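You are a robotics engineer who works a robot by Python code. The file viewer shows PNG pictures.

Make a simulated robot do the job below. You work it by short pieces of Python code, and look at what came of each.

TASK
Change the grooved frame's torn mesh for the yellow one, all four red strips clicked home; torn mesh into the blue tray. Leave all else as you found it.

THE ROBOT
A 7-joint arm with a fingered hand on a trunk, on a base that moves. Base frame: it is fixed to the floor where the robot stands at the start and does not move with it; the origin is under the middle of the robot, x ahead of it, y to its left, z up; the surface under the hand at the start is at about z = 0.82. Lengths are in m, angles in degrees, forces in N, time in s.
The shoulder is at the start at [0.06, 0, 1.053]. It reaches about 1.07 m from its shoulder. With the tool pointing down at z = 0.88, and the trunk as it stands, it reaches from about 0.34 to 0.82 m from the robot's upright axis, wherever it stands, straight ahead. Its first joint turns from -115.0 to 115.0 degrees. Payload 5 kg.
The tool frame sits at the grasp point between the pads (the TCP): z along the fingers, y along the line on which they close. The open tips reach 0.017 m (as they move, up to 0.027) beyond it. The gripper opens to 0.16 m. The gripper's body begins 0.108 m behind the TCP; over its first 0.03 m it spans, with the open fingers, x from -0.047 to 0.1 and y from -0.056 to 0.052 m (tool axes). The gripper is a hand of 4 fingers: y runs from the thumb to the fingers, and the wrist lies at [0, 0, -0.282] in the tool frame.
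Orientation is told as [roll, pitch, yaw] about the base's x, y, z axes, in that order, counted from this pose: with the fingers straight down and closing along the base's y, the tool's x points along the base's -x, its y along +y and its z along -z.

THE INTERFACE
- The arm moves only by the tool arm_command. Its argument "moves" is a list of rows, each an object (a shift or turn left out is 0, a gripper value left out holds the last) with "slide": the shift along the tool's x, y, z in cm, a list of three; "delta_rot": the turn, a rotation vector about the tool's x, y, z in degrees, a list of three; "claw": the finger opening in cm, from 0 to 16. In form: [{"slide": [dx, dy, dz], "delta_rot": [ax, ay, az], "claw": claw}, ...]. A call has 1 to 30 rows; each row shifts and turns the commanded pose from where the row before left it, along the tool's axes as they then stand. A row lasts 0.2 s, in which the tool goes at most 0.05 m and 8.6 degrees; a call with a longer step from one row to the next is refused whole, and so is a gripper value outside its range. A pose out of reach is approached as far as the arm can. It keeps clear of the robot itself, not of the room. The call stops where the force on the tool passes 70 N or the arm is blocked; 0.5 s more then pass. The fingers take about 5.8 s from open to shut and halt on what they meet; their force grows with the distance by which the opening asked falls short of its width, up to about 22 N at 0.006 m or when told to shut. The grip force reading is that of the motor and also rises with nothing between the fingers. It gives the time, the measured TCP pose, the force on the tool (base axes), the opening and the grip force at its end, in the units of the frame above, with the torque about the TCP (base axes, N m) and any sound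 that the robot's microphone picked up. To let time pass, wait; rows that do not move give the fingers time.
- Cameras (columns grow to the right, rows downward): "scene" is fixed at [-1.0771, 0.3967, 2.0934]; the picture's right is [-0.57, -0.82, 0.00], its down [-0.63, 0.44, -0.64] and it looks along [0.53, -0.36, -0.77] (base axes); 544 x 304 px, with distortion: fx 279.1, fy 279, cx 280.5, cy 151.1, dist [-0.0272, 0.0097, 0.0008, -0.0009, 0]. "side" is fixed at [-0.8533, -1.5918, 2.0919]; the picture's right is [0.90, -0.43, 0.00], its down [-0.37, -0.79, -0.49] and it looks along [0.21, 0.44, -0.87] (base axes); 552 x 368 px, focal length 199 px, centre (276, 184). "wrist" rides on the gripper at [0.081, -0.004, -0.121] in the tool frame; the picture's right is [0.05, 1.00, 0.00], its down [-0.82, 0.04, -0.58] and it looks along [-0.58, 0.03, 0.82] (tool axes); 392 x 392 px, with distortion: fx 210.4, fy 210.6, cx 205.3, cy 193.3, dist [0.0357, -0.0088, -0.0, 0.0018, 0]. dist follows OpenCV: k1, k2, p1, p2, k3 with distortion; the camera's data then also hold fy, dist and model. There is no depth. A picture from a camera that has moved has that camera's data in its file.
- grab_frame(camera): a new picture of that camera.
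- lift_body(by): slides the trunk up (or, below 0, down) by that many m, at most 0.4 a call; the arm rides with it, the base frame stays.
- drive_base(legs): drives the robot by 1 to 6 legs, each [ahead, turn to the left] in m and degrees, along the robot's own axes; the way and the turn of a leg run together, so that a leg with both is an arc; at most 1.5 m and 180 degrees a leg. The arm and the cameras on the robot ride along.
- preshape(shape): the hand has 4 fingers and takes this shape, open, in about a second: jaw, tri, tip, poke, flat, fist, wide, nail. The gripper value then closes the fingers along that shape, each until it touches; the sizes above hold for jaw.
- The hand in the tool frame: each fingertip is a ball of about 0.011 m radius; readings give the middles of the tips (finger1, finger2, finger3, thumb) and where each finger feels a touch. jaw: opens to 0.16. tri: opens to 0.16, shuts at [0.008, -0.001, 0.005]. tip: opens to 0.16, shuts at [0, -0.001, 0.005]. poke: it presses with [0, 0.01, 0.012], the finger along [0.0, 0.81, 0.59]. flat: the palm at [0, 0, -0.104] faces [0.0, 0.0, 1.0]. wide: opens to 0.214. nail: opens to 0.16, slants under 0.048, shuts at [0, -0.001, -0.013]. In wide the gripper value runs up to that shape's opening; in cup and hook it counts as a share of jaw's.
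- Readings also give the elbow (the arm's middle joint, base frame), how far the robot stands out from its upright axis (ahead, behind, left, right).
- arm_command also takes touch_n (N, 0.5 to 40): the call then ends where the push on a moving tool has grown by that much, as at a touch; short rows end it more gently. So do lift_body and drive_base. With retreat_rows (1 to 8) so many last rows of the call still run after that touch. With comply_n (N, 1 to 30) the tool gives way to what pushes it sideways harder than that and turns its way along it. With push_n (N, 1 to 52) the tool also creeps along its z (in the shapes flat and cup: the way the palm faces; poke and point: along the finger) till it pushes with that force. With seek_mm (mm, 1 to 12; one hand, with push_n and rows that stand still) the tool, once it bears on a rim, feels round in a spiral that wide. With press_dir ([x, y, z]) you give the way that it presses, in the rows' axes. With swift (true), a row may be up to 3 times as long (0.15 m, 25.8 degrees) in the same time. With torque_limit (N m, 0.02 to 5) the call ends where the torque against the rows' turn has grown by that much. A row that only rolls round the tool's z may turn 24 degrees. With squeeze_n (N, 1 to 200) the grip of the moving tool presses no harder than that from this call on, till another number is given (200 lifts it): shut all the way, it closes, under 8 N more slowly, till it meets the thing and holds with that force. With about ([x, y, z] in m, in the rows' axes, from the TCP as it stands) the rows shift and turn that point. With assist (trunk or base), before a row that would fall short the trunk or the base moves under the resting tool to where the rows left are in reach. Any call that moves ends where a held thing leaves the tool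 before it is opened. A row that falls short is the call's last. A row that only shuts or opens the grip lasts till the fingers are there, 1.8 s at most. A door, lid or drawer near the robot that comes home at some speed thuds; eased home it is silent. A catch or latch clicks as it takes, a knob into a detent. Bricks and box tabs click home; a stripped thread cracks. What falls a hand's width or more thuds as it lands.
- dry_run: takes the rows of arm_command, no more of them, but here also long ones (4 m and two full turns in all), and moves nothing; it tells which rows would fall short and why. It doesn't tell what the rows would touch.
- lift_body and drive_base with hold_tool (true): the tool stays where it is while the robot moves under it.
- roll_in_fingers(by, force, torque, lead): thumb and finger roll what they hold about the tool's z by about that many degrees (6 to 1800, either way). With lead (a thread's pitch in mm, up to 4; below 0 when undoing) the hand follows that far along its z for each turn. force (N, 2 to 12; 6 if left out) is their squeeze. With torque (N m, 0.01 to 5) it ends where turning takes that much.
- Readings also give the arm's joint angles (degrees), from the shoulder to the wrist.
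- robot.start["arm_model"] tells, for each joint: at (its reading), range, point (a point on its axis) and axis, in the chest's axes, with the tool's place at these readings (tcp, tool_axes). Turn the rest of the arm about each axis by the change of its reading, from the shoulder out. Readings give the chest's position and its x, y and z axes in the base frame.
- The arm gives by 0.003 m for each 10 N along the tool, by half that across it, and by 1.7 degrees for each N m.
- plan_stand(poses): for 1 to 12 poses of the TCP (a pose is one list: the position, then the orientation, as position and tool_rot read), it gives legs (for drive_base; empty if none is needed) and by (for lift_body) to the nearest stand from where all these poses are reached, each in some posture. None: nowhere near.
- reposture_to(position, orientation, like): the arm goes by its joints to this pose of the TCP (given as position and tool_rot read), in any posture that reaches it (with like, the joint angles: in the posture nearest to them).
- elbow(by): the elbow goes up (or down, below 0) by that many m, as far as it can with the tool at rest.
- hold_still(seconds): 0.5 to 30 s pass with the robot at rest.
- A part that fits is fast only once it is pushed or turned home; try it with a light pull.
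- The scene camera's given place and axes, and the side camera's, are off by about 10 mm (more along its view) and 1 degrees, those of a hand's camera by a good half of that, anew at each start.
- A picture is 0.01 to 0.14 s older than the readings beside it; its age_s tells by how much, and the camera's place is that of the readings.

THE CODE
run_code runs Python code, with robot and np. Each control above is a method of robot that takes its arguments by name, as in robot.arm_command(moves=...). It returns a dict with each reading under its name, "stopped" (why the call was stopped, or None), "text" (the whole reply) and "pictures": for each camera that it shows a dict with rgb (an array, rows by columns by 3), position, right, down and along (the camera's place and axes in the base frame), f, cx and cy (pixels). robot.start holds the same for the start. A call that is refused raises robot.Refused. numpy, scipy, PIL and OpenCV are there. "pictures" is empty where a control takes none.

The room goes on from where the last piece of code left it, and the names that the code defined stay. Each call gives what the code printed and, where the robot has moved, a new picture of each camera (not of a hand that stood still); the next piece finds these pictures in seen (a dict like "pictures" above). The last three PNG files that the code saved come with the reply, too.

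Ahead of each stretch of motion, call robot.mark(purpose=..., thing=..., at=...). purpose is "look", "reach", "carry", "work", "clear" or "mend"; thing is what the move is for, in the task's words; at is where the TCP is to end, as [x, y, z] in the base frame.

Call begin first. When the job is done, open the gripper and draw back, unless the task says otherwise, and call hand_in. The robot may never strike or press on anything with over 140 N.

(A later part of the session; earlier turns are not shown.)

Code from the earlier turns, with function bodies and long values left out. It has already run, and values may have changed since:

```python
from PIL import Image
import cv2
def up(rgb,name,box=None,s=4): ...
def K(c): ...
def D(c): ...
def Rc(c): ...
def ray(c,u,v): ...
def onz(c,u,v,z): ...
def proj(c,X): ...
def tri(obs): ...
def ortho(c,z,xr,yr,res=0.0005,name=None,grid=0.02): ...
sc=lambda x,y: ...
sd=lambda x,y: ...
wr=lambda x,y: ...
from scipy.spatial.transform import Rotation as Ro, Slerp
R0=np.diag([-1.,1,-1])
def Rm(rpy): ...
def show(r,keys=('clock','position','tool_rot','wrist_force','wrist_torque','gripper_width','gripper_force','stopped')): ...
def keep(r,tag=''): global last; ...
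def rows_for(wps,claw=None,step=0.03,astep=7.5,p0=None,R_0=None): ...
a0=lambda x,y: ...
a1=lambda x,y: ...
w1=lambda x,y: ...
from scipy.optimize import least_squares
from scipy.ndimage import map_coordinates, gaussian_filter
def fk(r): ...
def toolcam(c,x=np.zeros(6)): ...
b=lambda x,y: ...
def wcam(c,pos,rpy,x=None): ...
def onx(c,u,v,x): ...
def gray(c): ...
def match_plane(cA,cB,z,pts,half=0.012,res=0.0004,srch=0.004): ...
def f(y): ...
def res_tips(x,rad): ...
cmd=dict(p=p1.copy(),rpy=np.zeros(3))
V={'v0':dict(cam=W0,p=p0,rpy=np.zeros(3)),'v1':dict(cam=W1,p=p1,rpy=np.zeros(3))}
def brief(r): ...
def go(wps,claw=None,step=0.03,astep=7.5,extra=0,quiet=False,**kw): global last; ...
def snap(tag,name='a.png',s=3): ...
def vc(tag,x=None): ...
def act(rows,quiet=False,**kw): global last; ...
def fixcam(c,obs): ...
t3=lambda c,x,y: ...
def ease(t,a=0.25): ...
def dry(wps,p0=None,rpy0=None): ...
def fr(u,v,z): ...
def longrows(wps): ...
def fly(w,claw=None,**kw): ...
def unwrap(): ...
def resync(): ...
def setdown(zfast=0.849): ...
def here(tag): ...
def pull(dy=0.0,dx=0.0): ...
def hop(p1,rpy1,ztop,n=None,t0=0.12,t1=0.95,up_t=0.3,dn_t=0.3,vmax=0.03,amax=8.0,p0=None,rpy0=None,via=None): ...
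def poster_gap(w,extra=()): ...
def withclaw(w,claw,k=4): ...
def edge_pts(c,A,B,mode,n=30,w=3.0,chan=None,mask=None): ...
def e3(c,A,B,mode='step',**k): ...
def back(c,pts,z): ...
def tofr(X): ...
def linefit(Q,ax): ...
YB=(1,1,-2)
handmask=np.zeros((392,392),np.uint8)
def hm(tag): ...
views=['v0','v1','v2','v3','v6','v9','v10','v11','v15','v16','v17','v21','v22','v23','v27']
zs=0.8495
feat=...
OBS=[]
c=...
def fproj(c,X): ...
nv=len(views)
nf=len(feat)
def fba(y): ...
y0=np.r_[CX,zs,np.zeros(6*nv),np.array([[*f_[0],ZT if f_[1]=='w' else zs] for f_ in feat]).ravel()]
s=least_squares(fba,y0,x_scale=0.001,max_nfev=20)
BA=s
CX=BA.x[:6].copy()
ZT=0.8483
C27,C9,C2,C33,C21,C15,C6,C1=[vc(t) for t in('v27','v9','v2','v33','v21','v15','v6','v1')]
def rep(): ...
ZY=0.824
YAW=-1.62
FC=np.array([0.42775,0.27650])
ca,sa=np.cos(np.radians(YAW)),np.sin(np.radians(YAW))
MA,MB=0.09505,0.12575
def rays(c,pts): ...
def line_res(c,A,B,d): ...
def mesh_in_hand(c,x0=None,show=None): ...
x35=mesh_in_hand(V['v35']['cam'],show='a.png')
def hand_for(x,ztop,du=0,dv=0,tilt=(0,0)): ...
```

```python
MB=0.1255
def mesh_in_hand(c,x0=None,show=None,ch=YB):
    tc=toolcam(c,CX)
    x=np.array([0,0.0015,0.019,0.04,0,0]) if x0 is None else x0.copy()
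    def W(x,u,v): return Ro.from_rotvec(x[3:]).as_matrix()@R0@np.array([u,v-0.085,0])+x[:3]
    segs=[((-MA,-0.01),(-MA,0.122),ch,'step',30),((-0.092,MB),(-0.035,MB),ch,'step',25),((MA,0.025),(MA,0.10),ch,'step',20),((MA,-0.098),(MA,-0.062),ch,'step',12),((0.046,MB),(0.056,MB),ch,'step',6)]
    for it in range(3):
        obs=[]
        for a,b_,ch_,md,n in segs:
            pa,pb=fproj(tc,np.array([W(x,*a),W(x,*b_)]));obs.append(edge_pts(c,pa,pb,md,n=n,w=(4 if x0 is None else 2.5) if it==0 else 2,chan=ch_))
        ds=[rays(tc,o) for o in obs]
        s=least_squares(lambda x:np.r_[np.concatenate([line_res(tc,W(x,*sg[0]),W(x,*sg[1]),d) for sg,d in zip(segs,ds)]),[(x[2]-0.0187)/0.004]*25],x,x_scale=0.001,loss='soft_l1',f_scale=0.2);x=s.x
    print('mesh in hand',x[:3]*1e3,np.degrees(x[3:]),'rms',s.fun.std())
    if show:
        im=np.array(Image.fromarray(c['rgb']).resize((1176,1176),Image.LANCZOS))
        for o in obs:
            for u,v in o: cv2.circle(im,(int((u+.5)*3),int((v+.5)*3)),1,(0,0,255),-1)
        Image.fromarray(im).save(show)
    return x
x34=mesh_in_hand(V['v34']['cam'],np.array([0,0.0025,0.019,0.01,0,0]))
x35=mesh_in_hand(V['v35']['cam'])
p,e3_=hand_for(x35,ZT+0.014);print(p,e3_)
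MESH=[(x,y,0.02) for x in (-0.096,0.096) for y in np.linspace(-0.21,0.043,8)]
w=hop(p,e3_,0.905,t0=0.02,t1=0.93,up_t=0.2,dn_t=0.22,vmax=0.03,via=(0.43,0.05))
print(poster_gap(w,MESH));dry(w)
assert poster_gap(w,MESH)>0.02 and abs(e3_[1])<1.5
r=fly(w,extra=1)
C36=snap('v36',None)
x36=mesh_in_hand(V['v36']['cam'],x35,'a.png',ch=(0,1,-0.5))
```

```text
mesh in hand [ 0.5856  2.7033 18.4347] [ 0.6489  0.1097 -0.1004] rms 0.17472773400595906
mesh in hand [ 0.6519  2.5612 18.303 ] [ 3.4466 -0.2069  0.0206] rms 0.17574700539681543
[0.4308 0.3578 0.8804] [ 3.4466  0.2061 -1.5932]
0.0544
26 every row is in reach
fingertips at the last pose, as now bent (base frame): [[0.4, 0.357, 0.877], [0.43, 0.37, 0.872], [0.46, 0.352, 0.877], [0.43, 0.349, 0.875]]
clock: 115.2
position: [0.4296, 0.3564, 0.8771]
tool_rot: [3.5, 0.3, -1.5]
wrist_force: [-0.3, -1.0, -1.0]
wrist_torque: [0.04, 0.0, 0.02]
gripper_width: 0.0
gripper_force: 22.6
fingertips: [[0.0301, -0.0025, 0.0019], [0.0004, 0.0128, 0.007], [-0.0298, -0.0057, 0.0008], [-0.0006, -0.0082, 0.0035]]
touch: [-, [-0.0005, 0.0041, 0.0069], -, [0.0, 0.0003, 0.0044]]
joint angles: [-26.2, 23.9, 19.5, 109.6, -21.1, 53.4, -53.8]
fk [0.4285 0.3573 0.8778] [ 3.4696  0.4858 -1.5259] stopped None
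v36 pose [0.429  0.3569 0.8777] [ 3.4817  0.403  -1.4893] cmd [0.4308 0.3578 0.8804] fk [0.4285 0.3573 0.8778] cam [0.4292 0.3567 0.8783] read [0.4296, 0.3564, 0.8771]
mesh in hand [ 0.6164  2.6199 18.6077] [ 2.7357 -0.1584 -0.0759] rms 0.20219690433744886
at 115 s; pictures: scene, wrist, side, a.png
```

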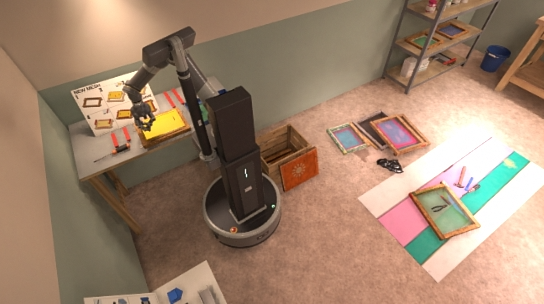

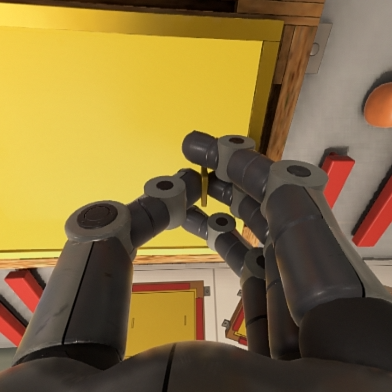

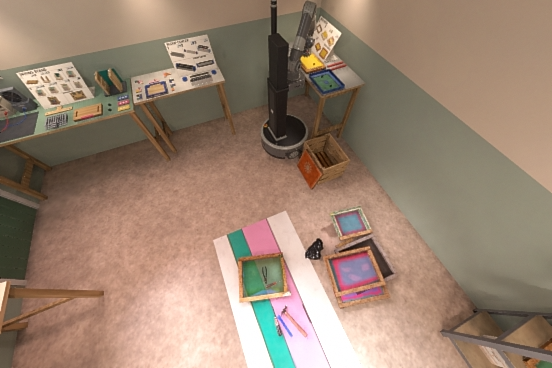

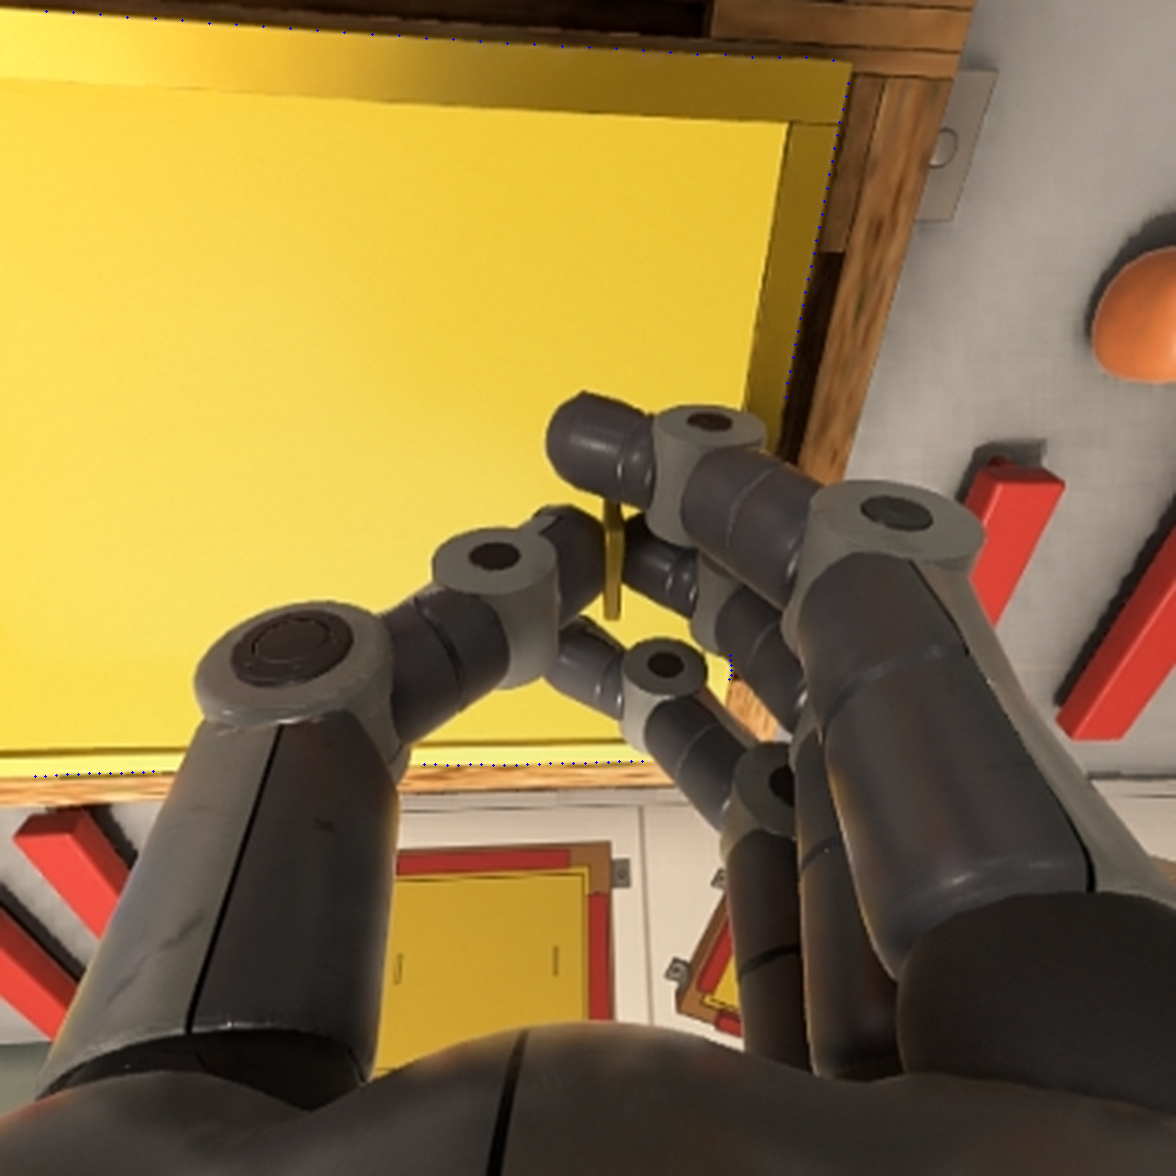

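```python
def hp(c):
    g=np.log(c['rgb'].astype(float)@[0.5,0.4,0.1]+15);d=gaussian_filter(g,0.8)-gaussian_filter(g,2.0)
    return d/np.sqrt(gaussian_filter(d*d,3)+0.015**2)
uu,vv=np.meshgrid(np.arange(-0.1205,0.121,0.0007),np.arange(-0.151,0.1515,0.0007));uu=uu.ravel();vv=vv.ravel()
k=(np.abs(uu)>0.098)|(np.abs(vv)>0.128);uu=uu[k];vv=vv[k]
FP=np.stack([FC[0]+ca*uu-sa*vv,FC[1]+sa*uu+ca*vv,np.full(len(uu),ZT)],1)
def occl(tag,extra=None):
    c=V[tag]['cam'];rgb=c['rgb'].astype(float);m=handmask.copy()
    cv2.fillPoly(m,[np.array([(175,125),(260,125),(260,260),(175,240)])],1)
    hsv=cv2.cvtColor(cv2.GaussianBlur(c['rgb'],(0,0),0.7),cv2.COLOR_RGB2HSV)
    red=((hsv[...,0]<6)|(hsv[...,0]>170))&(hsv[...,1]>70)&(hsv[...,2]>50)
    yel=(hsv[...,0]>=20)&(hsv[...,0]<32)&(hsv[...,1]>150)
    o=cv2.morphologyEx((red|yel).astype(np.uint8),cv2.MORPH_OPEN,np.ones((4,4),np.uint8))
    return m|cv2.dilate(o,np.ones((7,7),np.uint8))
def locate(tag,refs,show=None):
    v=V[tag];I=hp(v['cam']);m=occl(tag);sets=[]
    def cam(d): return wcam(v['cam'],v['p']+d[:3],v['rpy']+np.degrees(d[3:]))
    def ok(c,m):
        q=(FP-c['position'])@Rc(c);k=(q[:,2]>0.03)&(np.abs(q[:,:2]/q[:,2:]).max(1)<1.1);p=fproj(c,FP);k&=(p.min(1)>3)&(p.max(1)<388)
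        pi=np.clip(np.nan_to_num(p),0,391).round().astype(int);return k&(m[pi[:,1],pi[:,0]]==0),p
    k0,_=ok(cam(np.zeros(6)),m)
    for t in refs:
        k1,p=ok(vc(t),occl(t));k=k0&k1
        sets.append((FP[k],map_coordinates(hp(V[t]['cam']),[p[k,1],p[k,0]],order=1)))
    X=np.concatenate([a for a,b_ in sets]);Y=np.concatenate([b_ for a,b_ in sets])
    def ph(d):
        p=fproj(cam(d),X);r=map_coordinates(I,[p[:,1],p[:,0]],order=1,mode='nearest')-Y;return r/np.sqrt(np.sqrt(1+r*r))
    best=min(((np.sum(ph(np.array([a,b_,0,0,0,0]))**2),a,b_) for a in np.arange(-0.002,0.0021,0.0005) for b_ in np.arange(-0.002,0.0021,0.0005)))
    s=least_squares(lambda d:np.r_[ph(d*1e-3)*0.3/np.sqrt(len(refs)),d[:3]/0.7,d[3:]/1.2],np.array([best[1],best[2],0,0,0,0])*1e3+1e-3,diff_step=None,jac=lambda d:np.stack([(np.r_[ph((d+h)*1e-3)*0.3/np.sqrt(len(refs)),(d+h)[:3]/0.7,(d+h)[3:]/1.2]-np.r_[ph((d-h)*1e-3)*0.3/np.sqrt(len(refs)),(d-h)[:3]/0.7,(d-h)[3:]/1.2])/0.2 for h in np.eye(6)*0.1],1),max_nfev=40)
    d=s.x*1e-3;p=fproj(cam(d),X);cc=np.corrcoef(map_coordinates(I,[p[:,1],p[:,0]],order=1),Y)[0,1]
    v['loc']=(v['p']+d[:3],v['rpy']+np.degrees(d[3:]))
    print('locate',tag,len(X),'corr %.2f'%cc,'d',d[:3]*1e3,np.degrees(d[3:]),'->',*v['loc'])
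    if show:
        im=v['cam']['rgb'].copy();pi=p.round().astype(int);im[pi[:,1],pi[:,0],2]=255;up(im,show,None,2)
    return v['loc']
for t in ('v27','v2','v3','v1'): locate('v36',[t])
ph_,eh_=locate('v36',['v27','v2','v3'],'a.png')
def mesh_world(x,ph_,eh_):
    Rh=Rm(eh_);Rw=Rh@Ro.from_rotvec(x[3:]).as_matrix()@R0;t=ph_+Rh@x[:3]
    for u,v in((-MA,MB),(MA,MB),(MA,-MB),(-MA,-MB)):
        X=t+Rw@np.array([u,v-0.085,0]);print((round(u,2),round(v,2)),'off mm',(tofr(X[None])[0]-[u,v])*1e3,'top above frame',round((X[2]-ZT)*1e3,1))
mesh_world(x36,ph_,eh_)
print(hand_for(x36,ZT))
```

```text
locate v36 4026 corr 0.84 d [0.1484 0.2798 0.3333] [ 0.0029  0.0038 -0.0002] -> [0.4291 0.3572 0.8781] [ 3.4847  0.4067 -1.4895]
locate v36 2808 corr 0.59 d [ 0.2514  0.6869 -0.2038] [ 0.0057  0.0131 -0.0019] -> [0.4292 0.3576 0.8775] [ 3.4874  0.4161 -1.4912]
locate v36 2561 corr 0.56 d [0.3081 0.4353 0.2922] [ 0.0033 -0.0071  0.0043] -> [0.4293 0.3574 0.878 ] [ 3.485   0.3959 -1.485 ]
locate v36 1623 corr 0.51 d [0.4311 0.4202 0.3287] [ 0.0063 -0.0023  0.0031] -> [0.4294 0.3573 0.8781] [ 3.488   0.4006 -1.4862]
locate v36 9395 corr 0.69 d [0.1984 0.4158 0.1803] [-0.0005  0.0022 -0.0108] -> [0.4292 0.3573 0.8779] [ 3.4812  0.4052 -1.5001]
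(-0.1, 0.13) off mm [-1.7489 -0.7232] top above frame 12.1
(0.1, 0.13) off mm [-1.7516 -0.093 ] top above frame 11.3
(0.1, -0.13) off mm [-0.9336 -0.0704] top above frame 8.1
(-0.1, -0.13) off mm [-0.9308 -0.7005] top above frame 8.9
(array([0.4307, 0.3579, 0.8668]), array([ 2.7356,  0.1601, -1.6921]))
at 115 s; pictures: a.png
```

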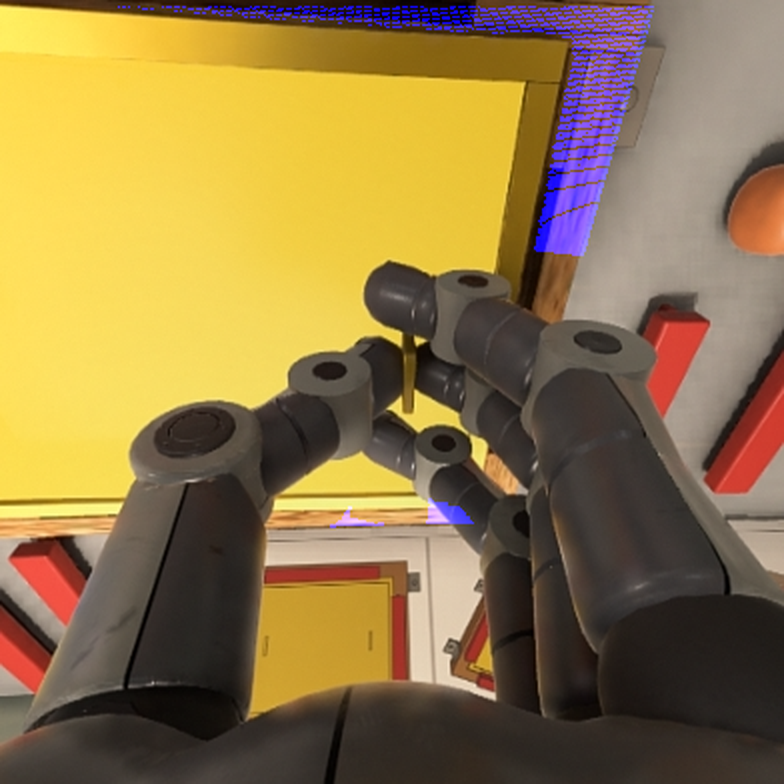

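```python
def setcmd(loc): cmd['p']=loc[0].copy();cmd['rpy']=loc[1].copy();unwrap()
setcmd((ph_,eh_))
p,e4=hand_for(x36,ZT+0.0058)
r=go([(p,e4,None,0.0015)],extra=1)
C37=snap('v37',None)
x37=mesh_in_hand(V['v37']['cam'],x36,'a.png',ch=(0,1,-0.5))
L37=locate('v37',['v27','v2','v3'])
mesh_world(x37,*L37);print(hand_for(x37,ZT))
```

```text
clock: 116.5
position: [0.4315, 0.3577, 0.8731]
tool_rot: [2.2, 0.2, -1.6]
wrist_force: [0.7, -0.7, -0.3]
wrist_torque: [0.04, 0.01, 0.0]
gripper_width: 0.0
gripper_force: 22.1
fingertips: [[0.0301, -0.0025, 0.0019], [0.0004, 0.0128, 0.007], [-0.0298, -0.0057, 0.0008], [-0.0006, -0.0082, 0.0035]]
touch: [-, [-0.0002, 0.0058, 0.0068], -, [0.0002, 0.0003, 0.0046]]
joint angles: [-27.5, 24.9, 18.7, 108.7, -22.8, 54.1, -52.5]
fk [0.4312 0.3582 0.8732] [ 2.2139  0.1439 -1.5704] stopped None
v37 pose [0.4315 0.3582 0.8731] [ 2.2254  0.1529 -1.5896] cmd [0.4307 0.3579 0.8726] fk [0.4312 0.3582 0.8732] cam [0.4322 0.3587 0.873 ] read [0.4315, 0.3577, 0.8731]
mesh in hand [ 0.6452  2.3939 18.5007] [ 2.6633 -0.0098 -0.0627] rms 0.19133403927807377
locate v37 8938 corr 0.69 d [ 0.1886 -0.3355  0.0272] [-0.0037 -0.0076  0.0121] -> [0.4317 0.3578 0.8732] [ 2.2216  0.1452 -1.5775]
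(-0.1, 0.13) off mm [ 0.8795 -0.6461] top above frame 6.4
(0.1, 0.13) off mm [ 0.8787 -0.2975] top above frame 5.9
(0.1, -0.13) off mm [ 1.3434 -0.2896] top above frame 7.9
(-0.1, -0.13) off mm [ 1.3443 -0.6382] top above frame 8.3
(array([0.4307, 0.3582, 0.8667]), array([ 2.6633,  0.0112, -1.6825]))
at 116 s; pictures: scene, wrist, side, a.png
```

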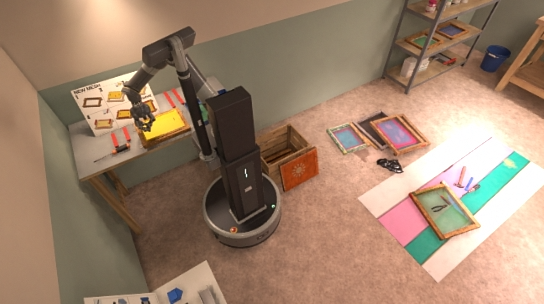

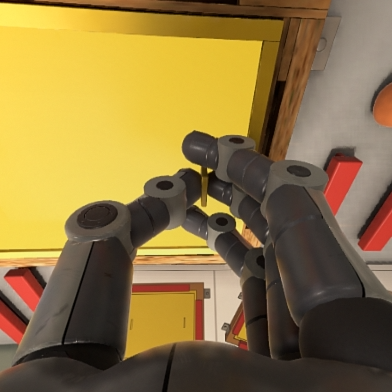

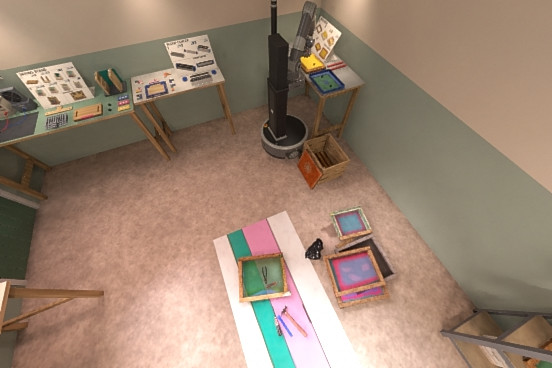

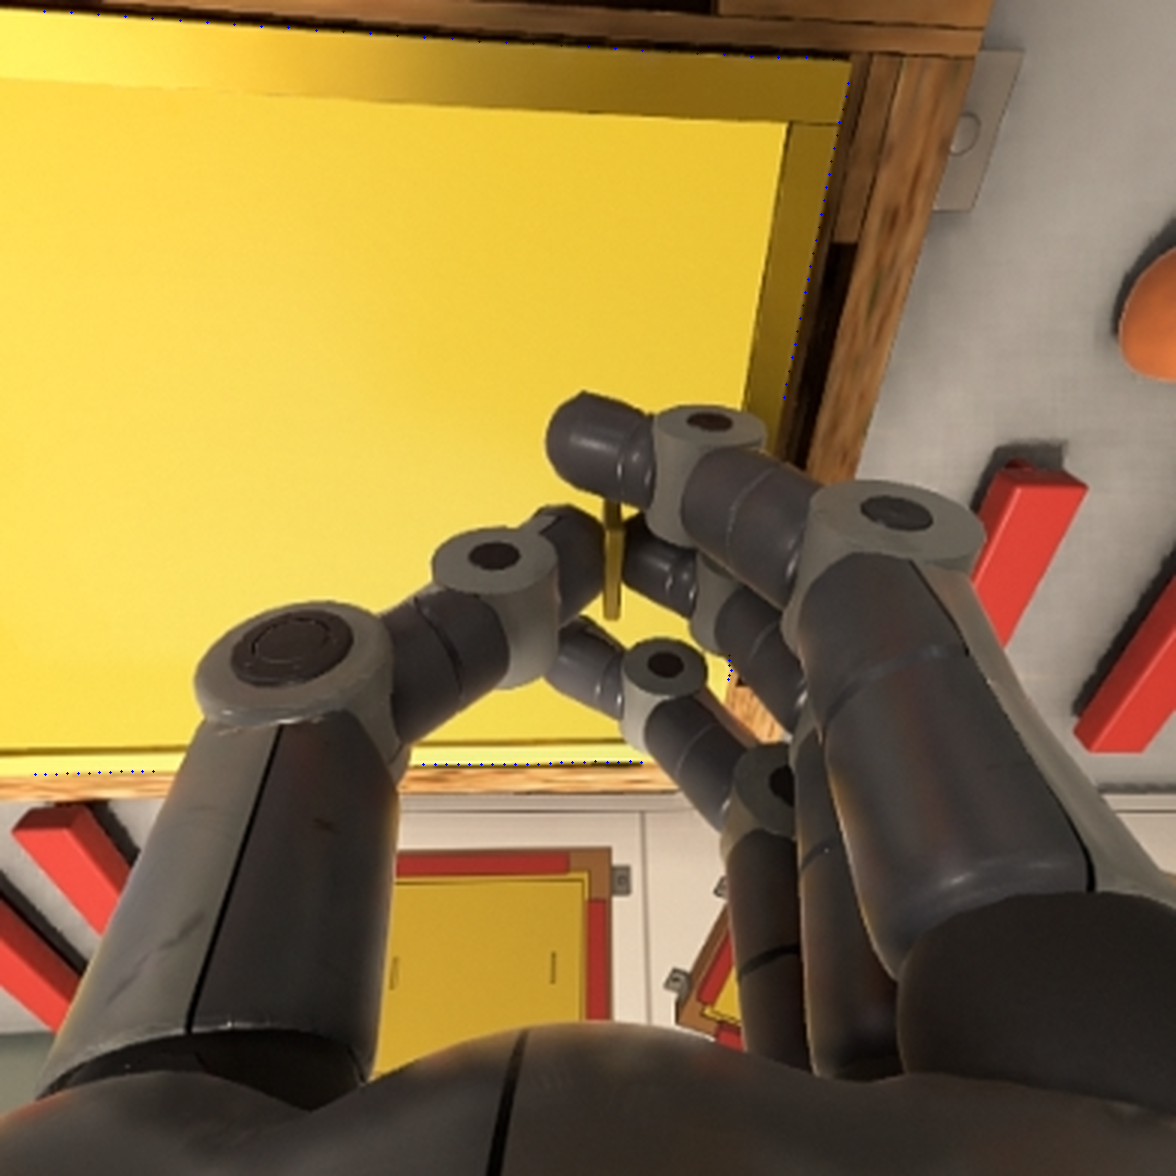

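```python
setcmd(L37)
p,e4=hand_for(x37,ZT+0.0048)
p[:2]=cmd['p'][:2]+0.8*(p[:2]-cmd['p'][:2]);e4=cmd['rpy']+np.array([0.4,0.6,0.8])*(e4-cmd['rpy'])
r=go([(p,e4,None,0.0007),(p-[0,0,0.008],e4,None,0.0007)],touch_n=2.5)
C38=snap('v38',None)
x38=mesh_in_hand(V['v38']['cam'],x37,'a.png',ch=(0,1,-0.5))
L38=locate('v38',['v27','v2','v3'])
mesh_world(x38,*L38);print(hand_for(x38,ZT))
```

```text
clock: 119.4
position: [0.4305, 0.3591, 0.866]
tool_rot: [2.6, -0.1, -1.5]
wrist_force: [1.0, 0.0, 0.1]
wrist_torque: [0.01, -0.01, -0.02]
gripper_width: 0.0
gripper_force: 21.7
fingertips: [[0.0301, -0.0025, 0.0019], [0.0004, 0.0128, 0.007], [-0.0298, -0.0057, 0.0008], [-0.0006, -0.0082, 0.0035]]
touch: [-, [-0.0002, 0.005, 0.0062], -, [0.0, -0.0008, 0.0067]]
joint angles: [-27.5, 25.2, 18.7, 109.4, -22.5, 52.3, -51.8]
stopped in row 12: the force on the tool changed by as much as was asked; the commanded pose now lies on the row's line, as far along as the tool got
fk [0.4307 0.3588 0.8669] [ 2.6515 -0.1737 -1.5298] stopped stopped in row 12: the force on the tool changed by as much as was asked; the commanded pose now lies on the row's line, as far along as the tool got
v38 pose [0.4308 0.3587 0.8667] [ 2.6128 -0.1544 -1.4958] cmd [0.4306 0.3589 0.8665] fk [0.4307 0.3588 0.8669] cam [0.4311 0.358  0.8669] read [0.4305, 0.3591, 0.866]
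mesh in hand [ 0.5796  2.1565 18.5184] [ 2.7187  0.1999 -0.0265] rms 0.20009642665984262
locate v38 9755 corr 0.63 d [ 0.1595 -0.0477 -0.1637] [0.     0.0031 0.0005] -> [0.4309 0.3586 0.8665] [ 2.6129 -0.1513 -1.4953]
(-0.1, 0.13) off mm [ 0.1952 -0.0683] top above frame -0.2
(0.1, 0.13) off mm [0.1944 0.4477] top above frame -0.3
(0.1, -0.13) off mm [0.8761 0.4491] top above frame 0.1
(-0.1, -0.13) off mm [ 0.8769 -0.0669] top above frame 0.3
(array([0.4306, 0.3584, 0.8667]), array([ 2.7188, -0.1992, -1.6512]))
at 119 s; pictures: scene, wrist, side, a.png
```

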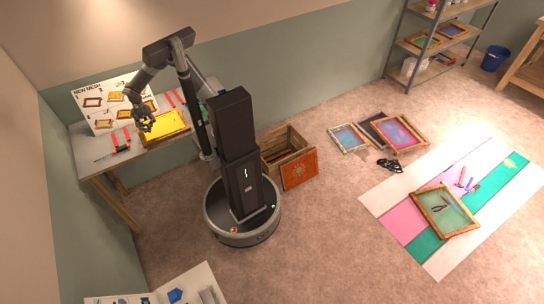

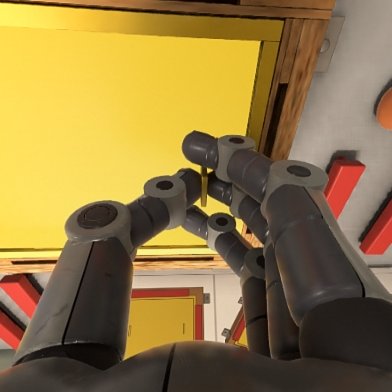

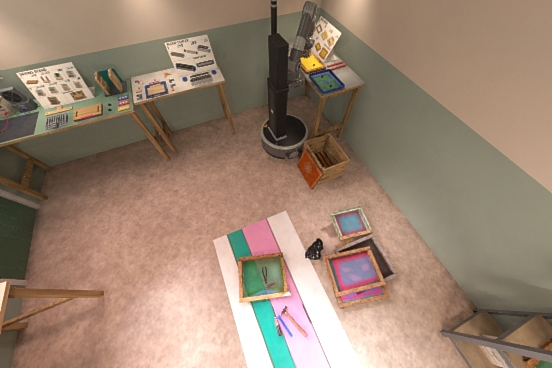

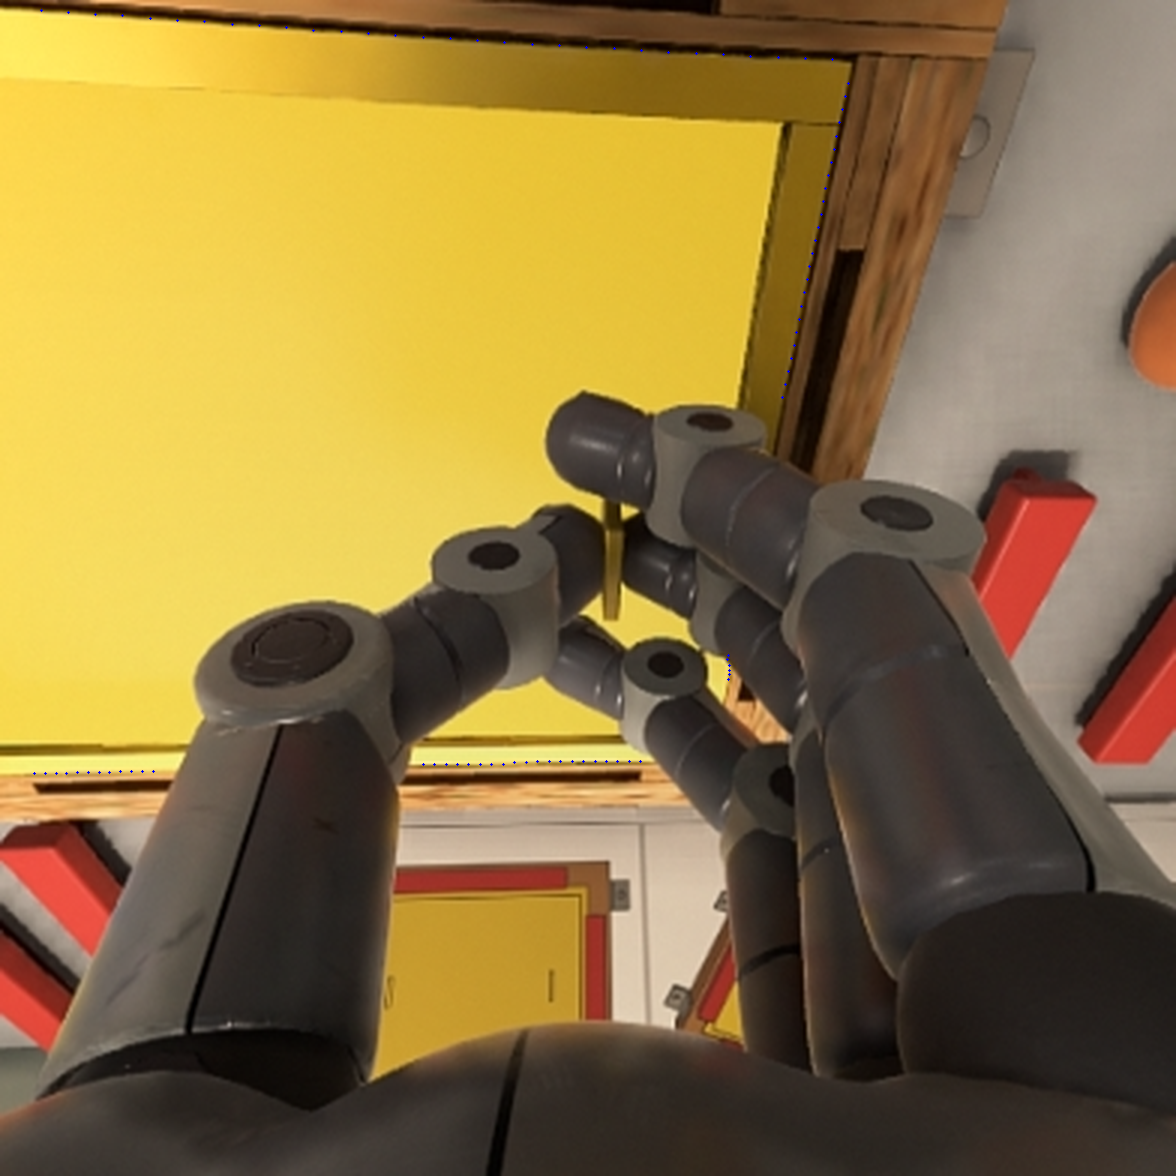

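```python
robot.mark(purpose='clear',thing='yellow mesh',at=[0.431,0.359,0.91])
r=act([dict(claw=1.8),{}])
C39=snap('v39',None)
x39=mesh_in_hand(V['v39']['cam'],x38,'a.png',ch=(0,1,-0.5))
L39=locate('v39',['v27','v2','v3'])
mesh_world(x39,*L39)
# strip pose from a picture: centre, yaw in the tool frame
def strip_pose(c,L,x0,ztop,show=None,free=False):
    """x0=(cx,cy,yaw) of the cap's top in the tool frame, ztop its tool z"""
    tc=toolcam(c,CX);x=np.array(x0,float);hw=0.011;RC=(1,-1.6,0.6)
    def W(x,a,b_,dz=0): return np.array([x[0]+a*np.cos(x[2])-b_*np.sin(x[2]),x[1]+a*np.sin(x[2])+b_*np.cos(x[2]),ztop+dz])
    h=L/2;segs=[]
    for sgn in(-1,1):
        if h+x[0]>0.06: segs.append(((0.045-x[0],sgn*hw,0.002),(h-0.005,sgn*hw,0.002),20))
        segs.append(((-h+0.005,sgn*hw,0.002),(-0.045-x[0],sgn*hw,0.002),20))
    segs.append(((0.013-x[0],-hw,0.002),(min(h-0.004,0.045-x[0]),-hw,0.002),10))
    segs.append(((0.011-x[0],hw,0.002),(0.018-x[0],hw,0.002),10))
    segs.append(((-h,-0.007,0.0009),(-h,0.007,0.0009),8))
    dz=0.012-0.0015 if h+x[0]<0.08 else 0.002
    segs.append(((h,-0.009,dz),(h,-0.005,dz),4));segs.append(((h,0.005,dz),(h,0.008,dz),4))
    cn=dict(c);rgb=c['rgb'].astype(float);cn['rgb']=rgb
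    for it in range(3):
        obs=[edge_pts(cn,*fproj(tc,np.array([W(x,*a),W(x,*b_)])),'step',n=n,w=4.5 if it==0 else 2.5,chan=RC) for a,b_,n in segs]
        ds=[rays(tc,o) for o in obs]
        s=least_squares(lambda x:np.concatenate([line_res(tc,W(x,*sg[0]),W(x,*sg[1]),d) for sg,d in zip(segs,ds)]),x,x_scale=0.001,loss='soft_l1',f_scale=0.6);x=s.x
    ends=[round(float(line_res(tc,W(x,*sg[0]),W(x,*sg[1]),d).mean()),2) for sg,d in zip(segs,ds)]
    print('strip in tool: x %.2f y %.2f mm yaw %.2f  y at tcp %.2f'%(x[0]*1e3,x[1]*1e3,np.degrees(x[2]),(x[1]-x[0]*x[2])*1e3),ends)
    if show:
        im=np.array(Image.fromarray(c['rgb']).resize((1176,1176),Image.LANCZOS))
        for o in obs:
            for u,v in o: cv2.circle(im,(int((u+.5)*3),int((v+.5)*3)),1,(0,255,255),-1)
        Image.fromarray(im).save(show)
    return x
LL,LS=0.2,0.13
for t in('v16','v17','v19','v20','v22','v23','v25','v26'): print(t,end=' ');strip_pose(V[t]['cam'],LL,(-0.009,0,0),0.006,'b.png' if t=='v22' else None)
for t in('v4','v5','v7','v8','v10','v11','v13','v14'): print(t,end=' ');strip_pose(V[t]['cam'],LS,(-0.031,0,0),0.006)
```

```text
clock: 121.1
position: [0.4301, 0.3582, 0.8673]
tool_rot: [2.5, -0.1, -1.5]
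wrist_force: [0.5, 0.1, 3.6]
mean force: [-0.19, 0.33, 1.73]
wrist_torque: [-0.09, 0.03, 0.0]
gripper_width: 0.0214
gripper_force: 0.0
fingertips: [[0.0296, 0.0195, 0.0054], [0.0003, 0.0189, 0.0054], [-0.0296, 0.0198, 0.0062], [0.0002, -0.0246, 0.0038]]
touch: [-, -, -, [0.0026, -0.0277, 0.0197]]
joint angles: [-27.5, 25.1, 18.7, 109.4, -22.6, 52.5, -51.8]
fk [0.4305 0.3583 0.8678] [ 2.5497 -0.1852 -1.5555] stopped None
v39 pose [0.4305 0.3586 0.8677] [ 2.5034 -0.1541 -1.4849] cmd [0.4306 0.3589 0.8665] fk [0.4305 0.3583 0.8678] cam [0.4308 0.3597 0.8678] read [0.4301, 0.3582, 0.8673]
mesh in hand [ 0.1295  1.6115 18.6649] [ 2.6728  0.9128 -0.0669] rms 0.27736925143449315
locate v39 9936 corr 0.75 d [-0.1251 -0.3297  0.0164] [-0.002  -0.0036  0.0053] -> [0.4304 0.3583 0.8677] [ 2.5014 -0.1578 -1.4796]
(-0.1, 0.13) off mm [ 0.0507 -1.123 ] top above frame 1.9
(0.1, 0.13) off mm [ 0.0328 -0.3736] top above frame -0.6
(0.1, -0.13) off mm [ 1.0322 -0.3705] top above frame 0.2
(-0.1, -0.13) off mm [ 1.0501 -1.1199] top above frame 2.7
v16 strip in tool: x -9.27 y -0.12 mm yaw 0.08  y at tcp -0.11 [0.04, 0.03, 0.01, 0.0, -0.09, -0.07, 0.76, -0.18, -0.14]
v17 strip in tool: x -9.35 y -0.23 mm yaw -0.10  y at tcp -0.25 [0.03, 0.0, -0.03, -0.02, -0.01, 0.03, 0.74, -0.15, -0.17]
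v19 strip in tool: x -9.26 y -0.37 mm yaw -0.46  y at tcp -0.44 [0.02, 0.09, 0.1, 0.01, -0.05, -0.43, 0.36, -0.09, -0.11]
v20 strip in tool: x -9.23 y -0.37 mm yaw -0.43  y at tcp -0.44 [-0.02, 0.06, 0.09, 0.0, -0.13, -0.11, 0.52, -0.14, -0.13]
v22 strip in tool: x -9.93 y -0.11 mm yaw 0.28  y at tcp -0.06 [0.03, 0.06, 0.03, 0.0, -0.0, -0.26, 0.12, -0.03, -0.05]
v23 strip in tool: x -9.94 y -0.13 mm yaw 0.09  y at tcp -0.11 [-0.0, 0.09, 0.07, -0.05, -0.03, -0.17, 0.08, -0.04, -0.01]
v25 strip in tool: x -10.00 y -0.11 mm yaw 0.03  y at tcp -0.11 [0.05, 0.11, -0.02, -0.08, -0.0, -0.16, 0.14, -0.01, -0.08]
v26 strip in tool: x -10.02 y -0.08 mm yaw 0.04  y at tcp -0.07 [0.02, 0.12, 0.03, -0.07, -0.06, -0.13, 0.25, -0.06, -0.09]
v4 strip in tool: x -30.55 y 0.16 mm yaw 0.12  y at tcp 0.22 [-0.05, 0.04, 0.12, -0.09, 0.02, 0.11, -0.12]
v5 strip in tool: x -30.29 y 0.07 mm yaw 0.05  y at tcp 0.10 [0.02, -0.01, 0.13, -0.15, -0.64, 0.18, 0.25]
v7 strip in tool: x -30.48 y -0.23 mm yaw 0.19  y at tcp -0.13 [0.06, -0.06, 0.15, -0.17, -0.04, 0.13, -0.08]
v8 strip in tool: x -30.56 y -0.13 mm yaw 0.20  y at tcp -0.02 [0.03, -0.02, 0.13, -0.14, 0.05, 0.17, -0.22]
v10 strip in tool: x -33.50 y -0.17 mm yaw 0.17  y at tcp -0.07 [-0.08, 0.09, 0.17, -0.18, 0.25, 0.05, -0.27]
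v11 strip in tool: x -33.22 y -0.32 mm yaw 0.13  y at tcp -0.24 [-0.13, 0.12, 0.17, -0.17, 0.05, -0.06, 0.01]
v13 strip in tool: x -33.38 y -0.12 mm yaw 0.09  y at tcp -0.07 [0.03, -0.03, 0.25, -0.27, 0.48, -0.1, -0.24]
v14 strip in tool: x -33.63 y 0.02 mm yaw 0.09  y at tcp 0.07 [0.0, -0.01, 0.15, -0.14, 0.69, -0.13, -0.29]
at 121 s; pictures: scene, wrist, side, a.png, b.png
```

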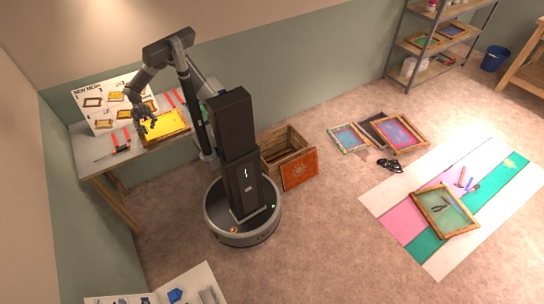

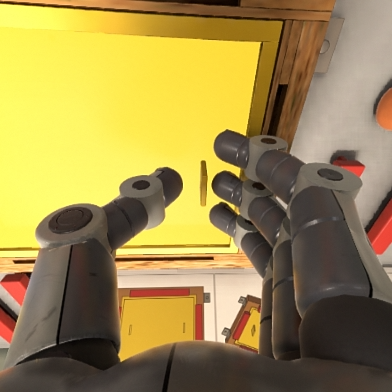

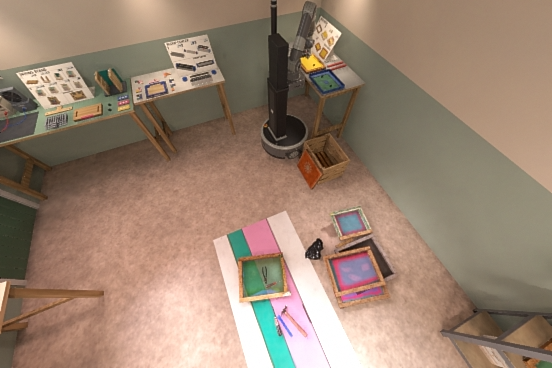

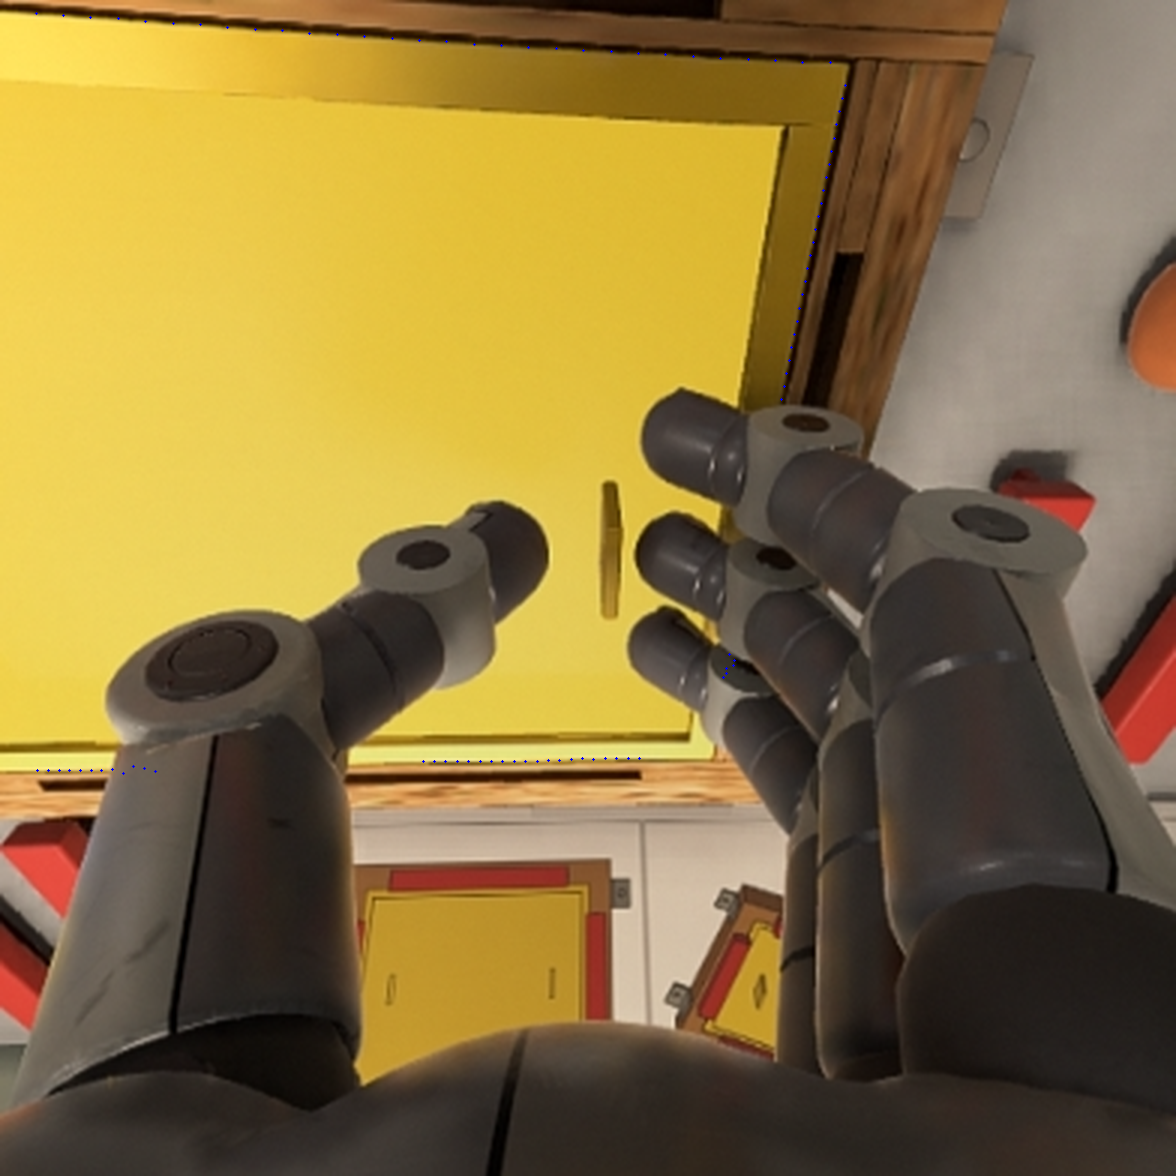

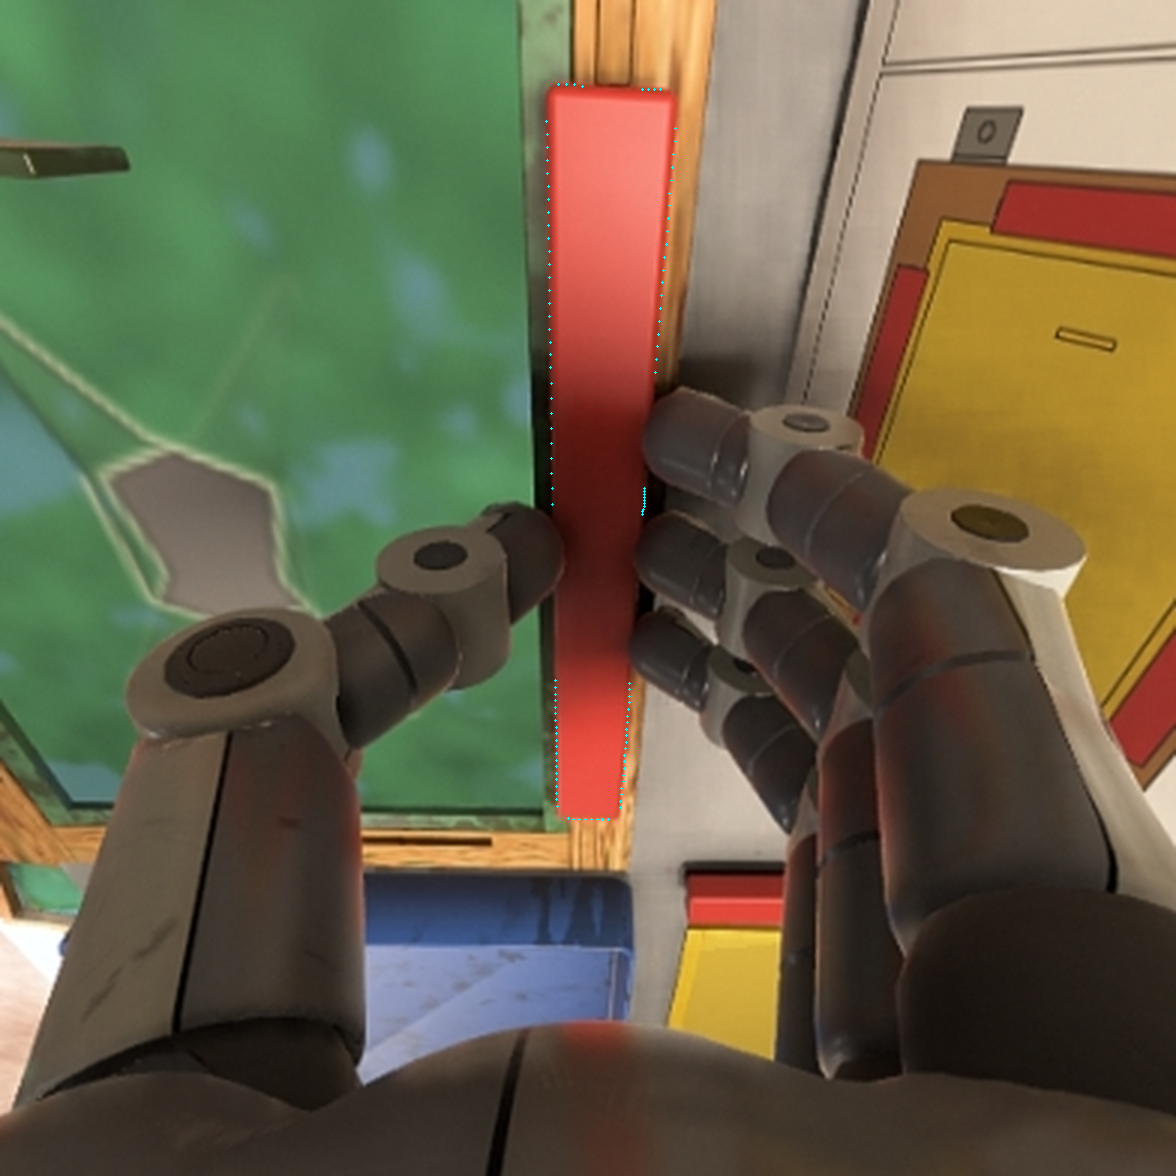

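```python
cmd['p']=np.array([0.4306,0.3586,0.8666]);cmd['rpy']=np.array([2.6,-0.1,-1.5])
robot.mark(purpose='reach',thing='far long red strip',at=[0.662,0.140,0.847])
w=hop((0.6622,0.140,0.874),(0,0,-0.35),0.915,t0=0.17,t1=0.92,up_t=0.26,dn_t=0.27,vmax=0.034,via=(0.47,0.11))
print(poster_gap(w),[a[0].round(3).tolist() for a in w]);dry(w)
assert poster_gap(w)>0.015
r=fly(withclaw(w,3.2,1))
C40=snap('v40',None)
x=strip_pose(V['v40']['cam'],LL,(-0.01,0,0),V['v40']['p'][2]-0.840,'a.png')
```

```text
0.018 [[0.431, 0.359, 0.88], [0.431, 0.359, 0.892], [0.431, 0.359, 0.902], [0.431, 0.358, 0.91], [0.432, 0.351, 0.914], [0.435, 0.334, 0.915], [0.44, 0.31, 0.915], [0.449, 0.279, 0.915], [0.461, 0.249, 0.915], [0.475, 0.222, 0.915], [0.491, 0.199, 0.915], [0.508, 0.179, 0.915], [0.528, 0.164, 0.915], [0.55, 0.151, 0.915], [0.574, 0.143, 0.915], [0.599, 0.138, 0.915], [0.624, 0.137, 0.913], [0.644, 0.138, 0.906], [0.656, 0.139, 0.895], [0.662, 0.14, 0.884], [0.662, 0.14, 0.876], [0.662, 0.14, 0.874]]
22 every row is in reach
fingertips at the last pose, as now bent (base frame): [[0.632, 0.158, 0.867], [0.662, 0.158, 0.867], [0.692, 0.158, 0.867], [0.661, 0.115, 0.869]]
clock: 125.9
position: [0.6623, 0.1386, 0.8735]
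tool_rot: [-0.1, 0.1, -0.4]
wrist_force: [0.7, -0.1, 0.5]
wrist_torque: [0.0, -0.04, -0.01]
gripper_width: 0.0333
gripper_force: 0.1
fingertips: [[0.0306, 0.0269, 0.0061], [0.0005, 0.0258, 0.0055], [-0.0303, 0.0273, 0.006], [0.001, -0.0294, 0.0043]]
joint angles: [-5.3, 38.0, 11.1, 85.5, -26.5, 67.4, -89.6]
fk [0.6613 0.1389 0.8729] [-0.0057  0.1618 -0.386 ] stopped None
v40 pose [0.6618 0.1387 0.8732] [-0.0611  0.1193 -0.4157] cmd [0.6622 0.14   0.874 ] fk [0.6613 0.1389 0.8729] cam [0.6623 0.1382 0.8733] read [0.6623, 0.1386, 0.8735]
strip in tool: x -10.74 y 1.56 mm yaw -0.10  y at tcp 1.54 [0.01, 0.12, 0.02, -0.09, -0.01, -0.1, 0.46, -0.16, -0.15]
at 126 s; pictures: scene, wrist, side, a.png
```

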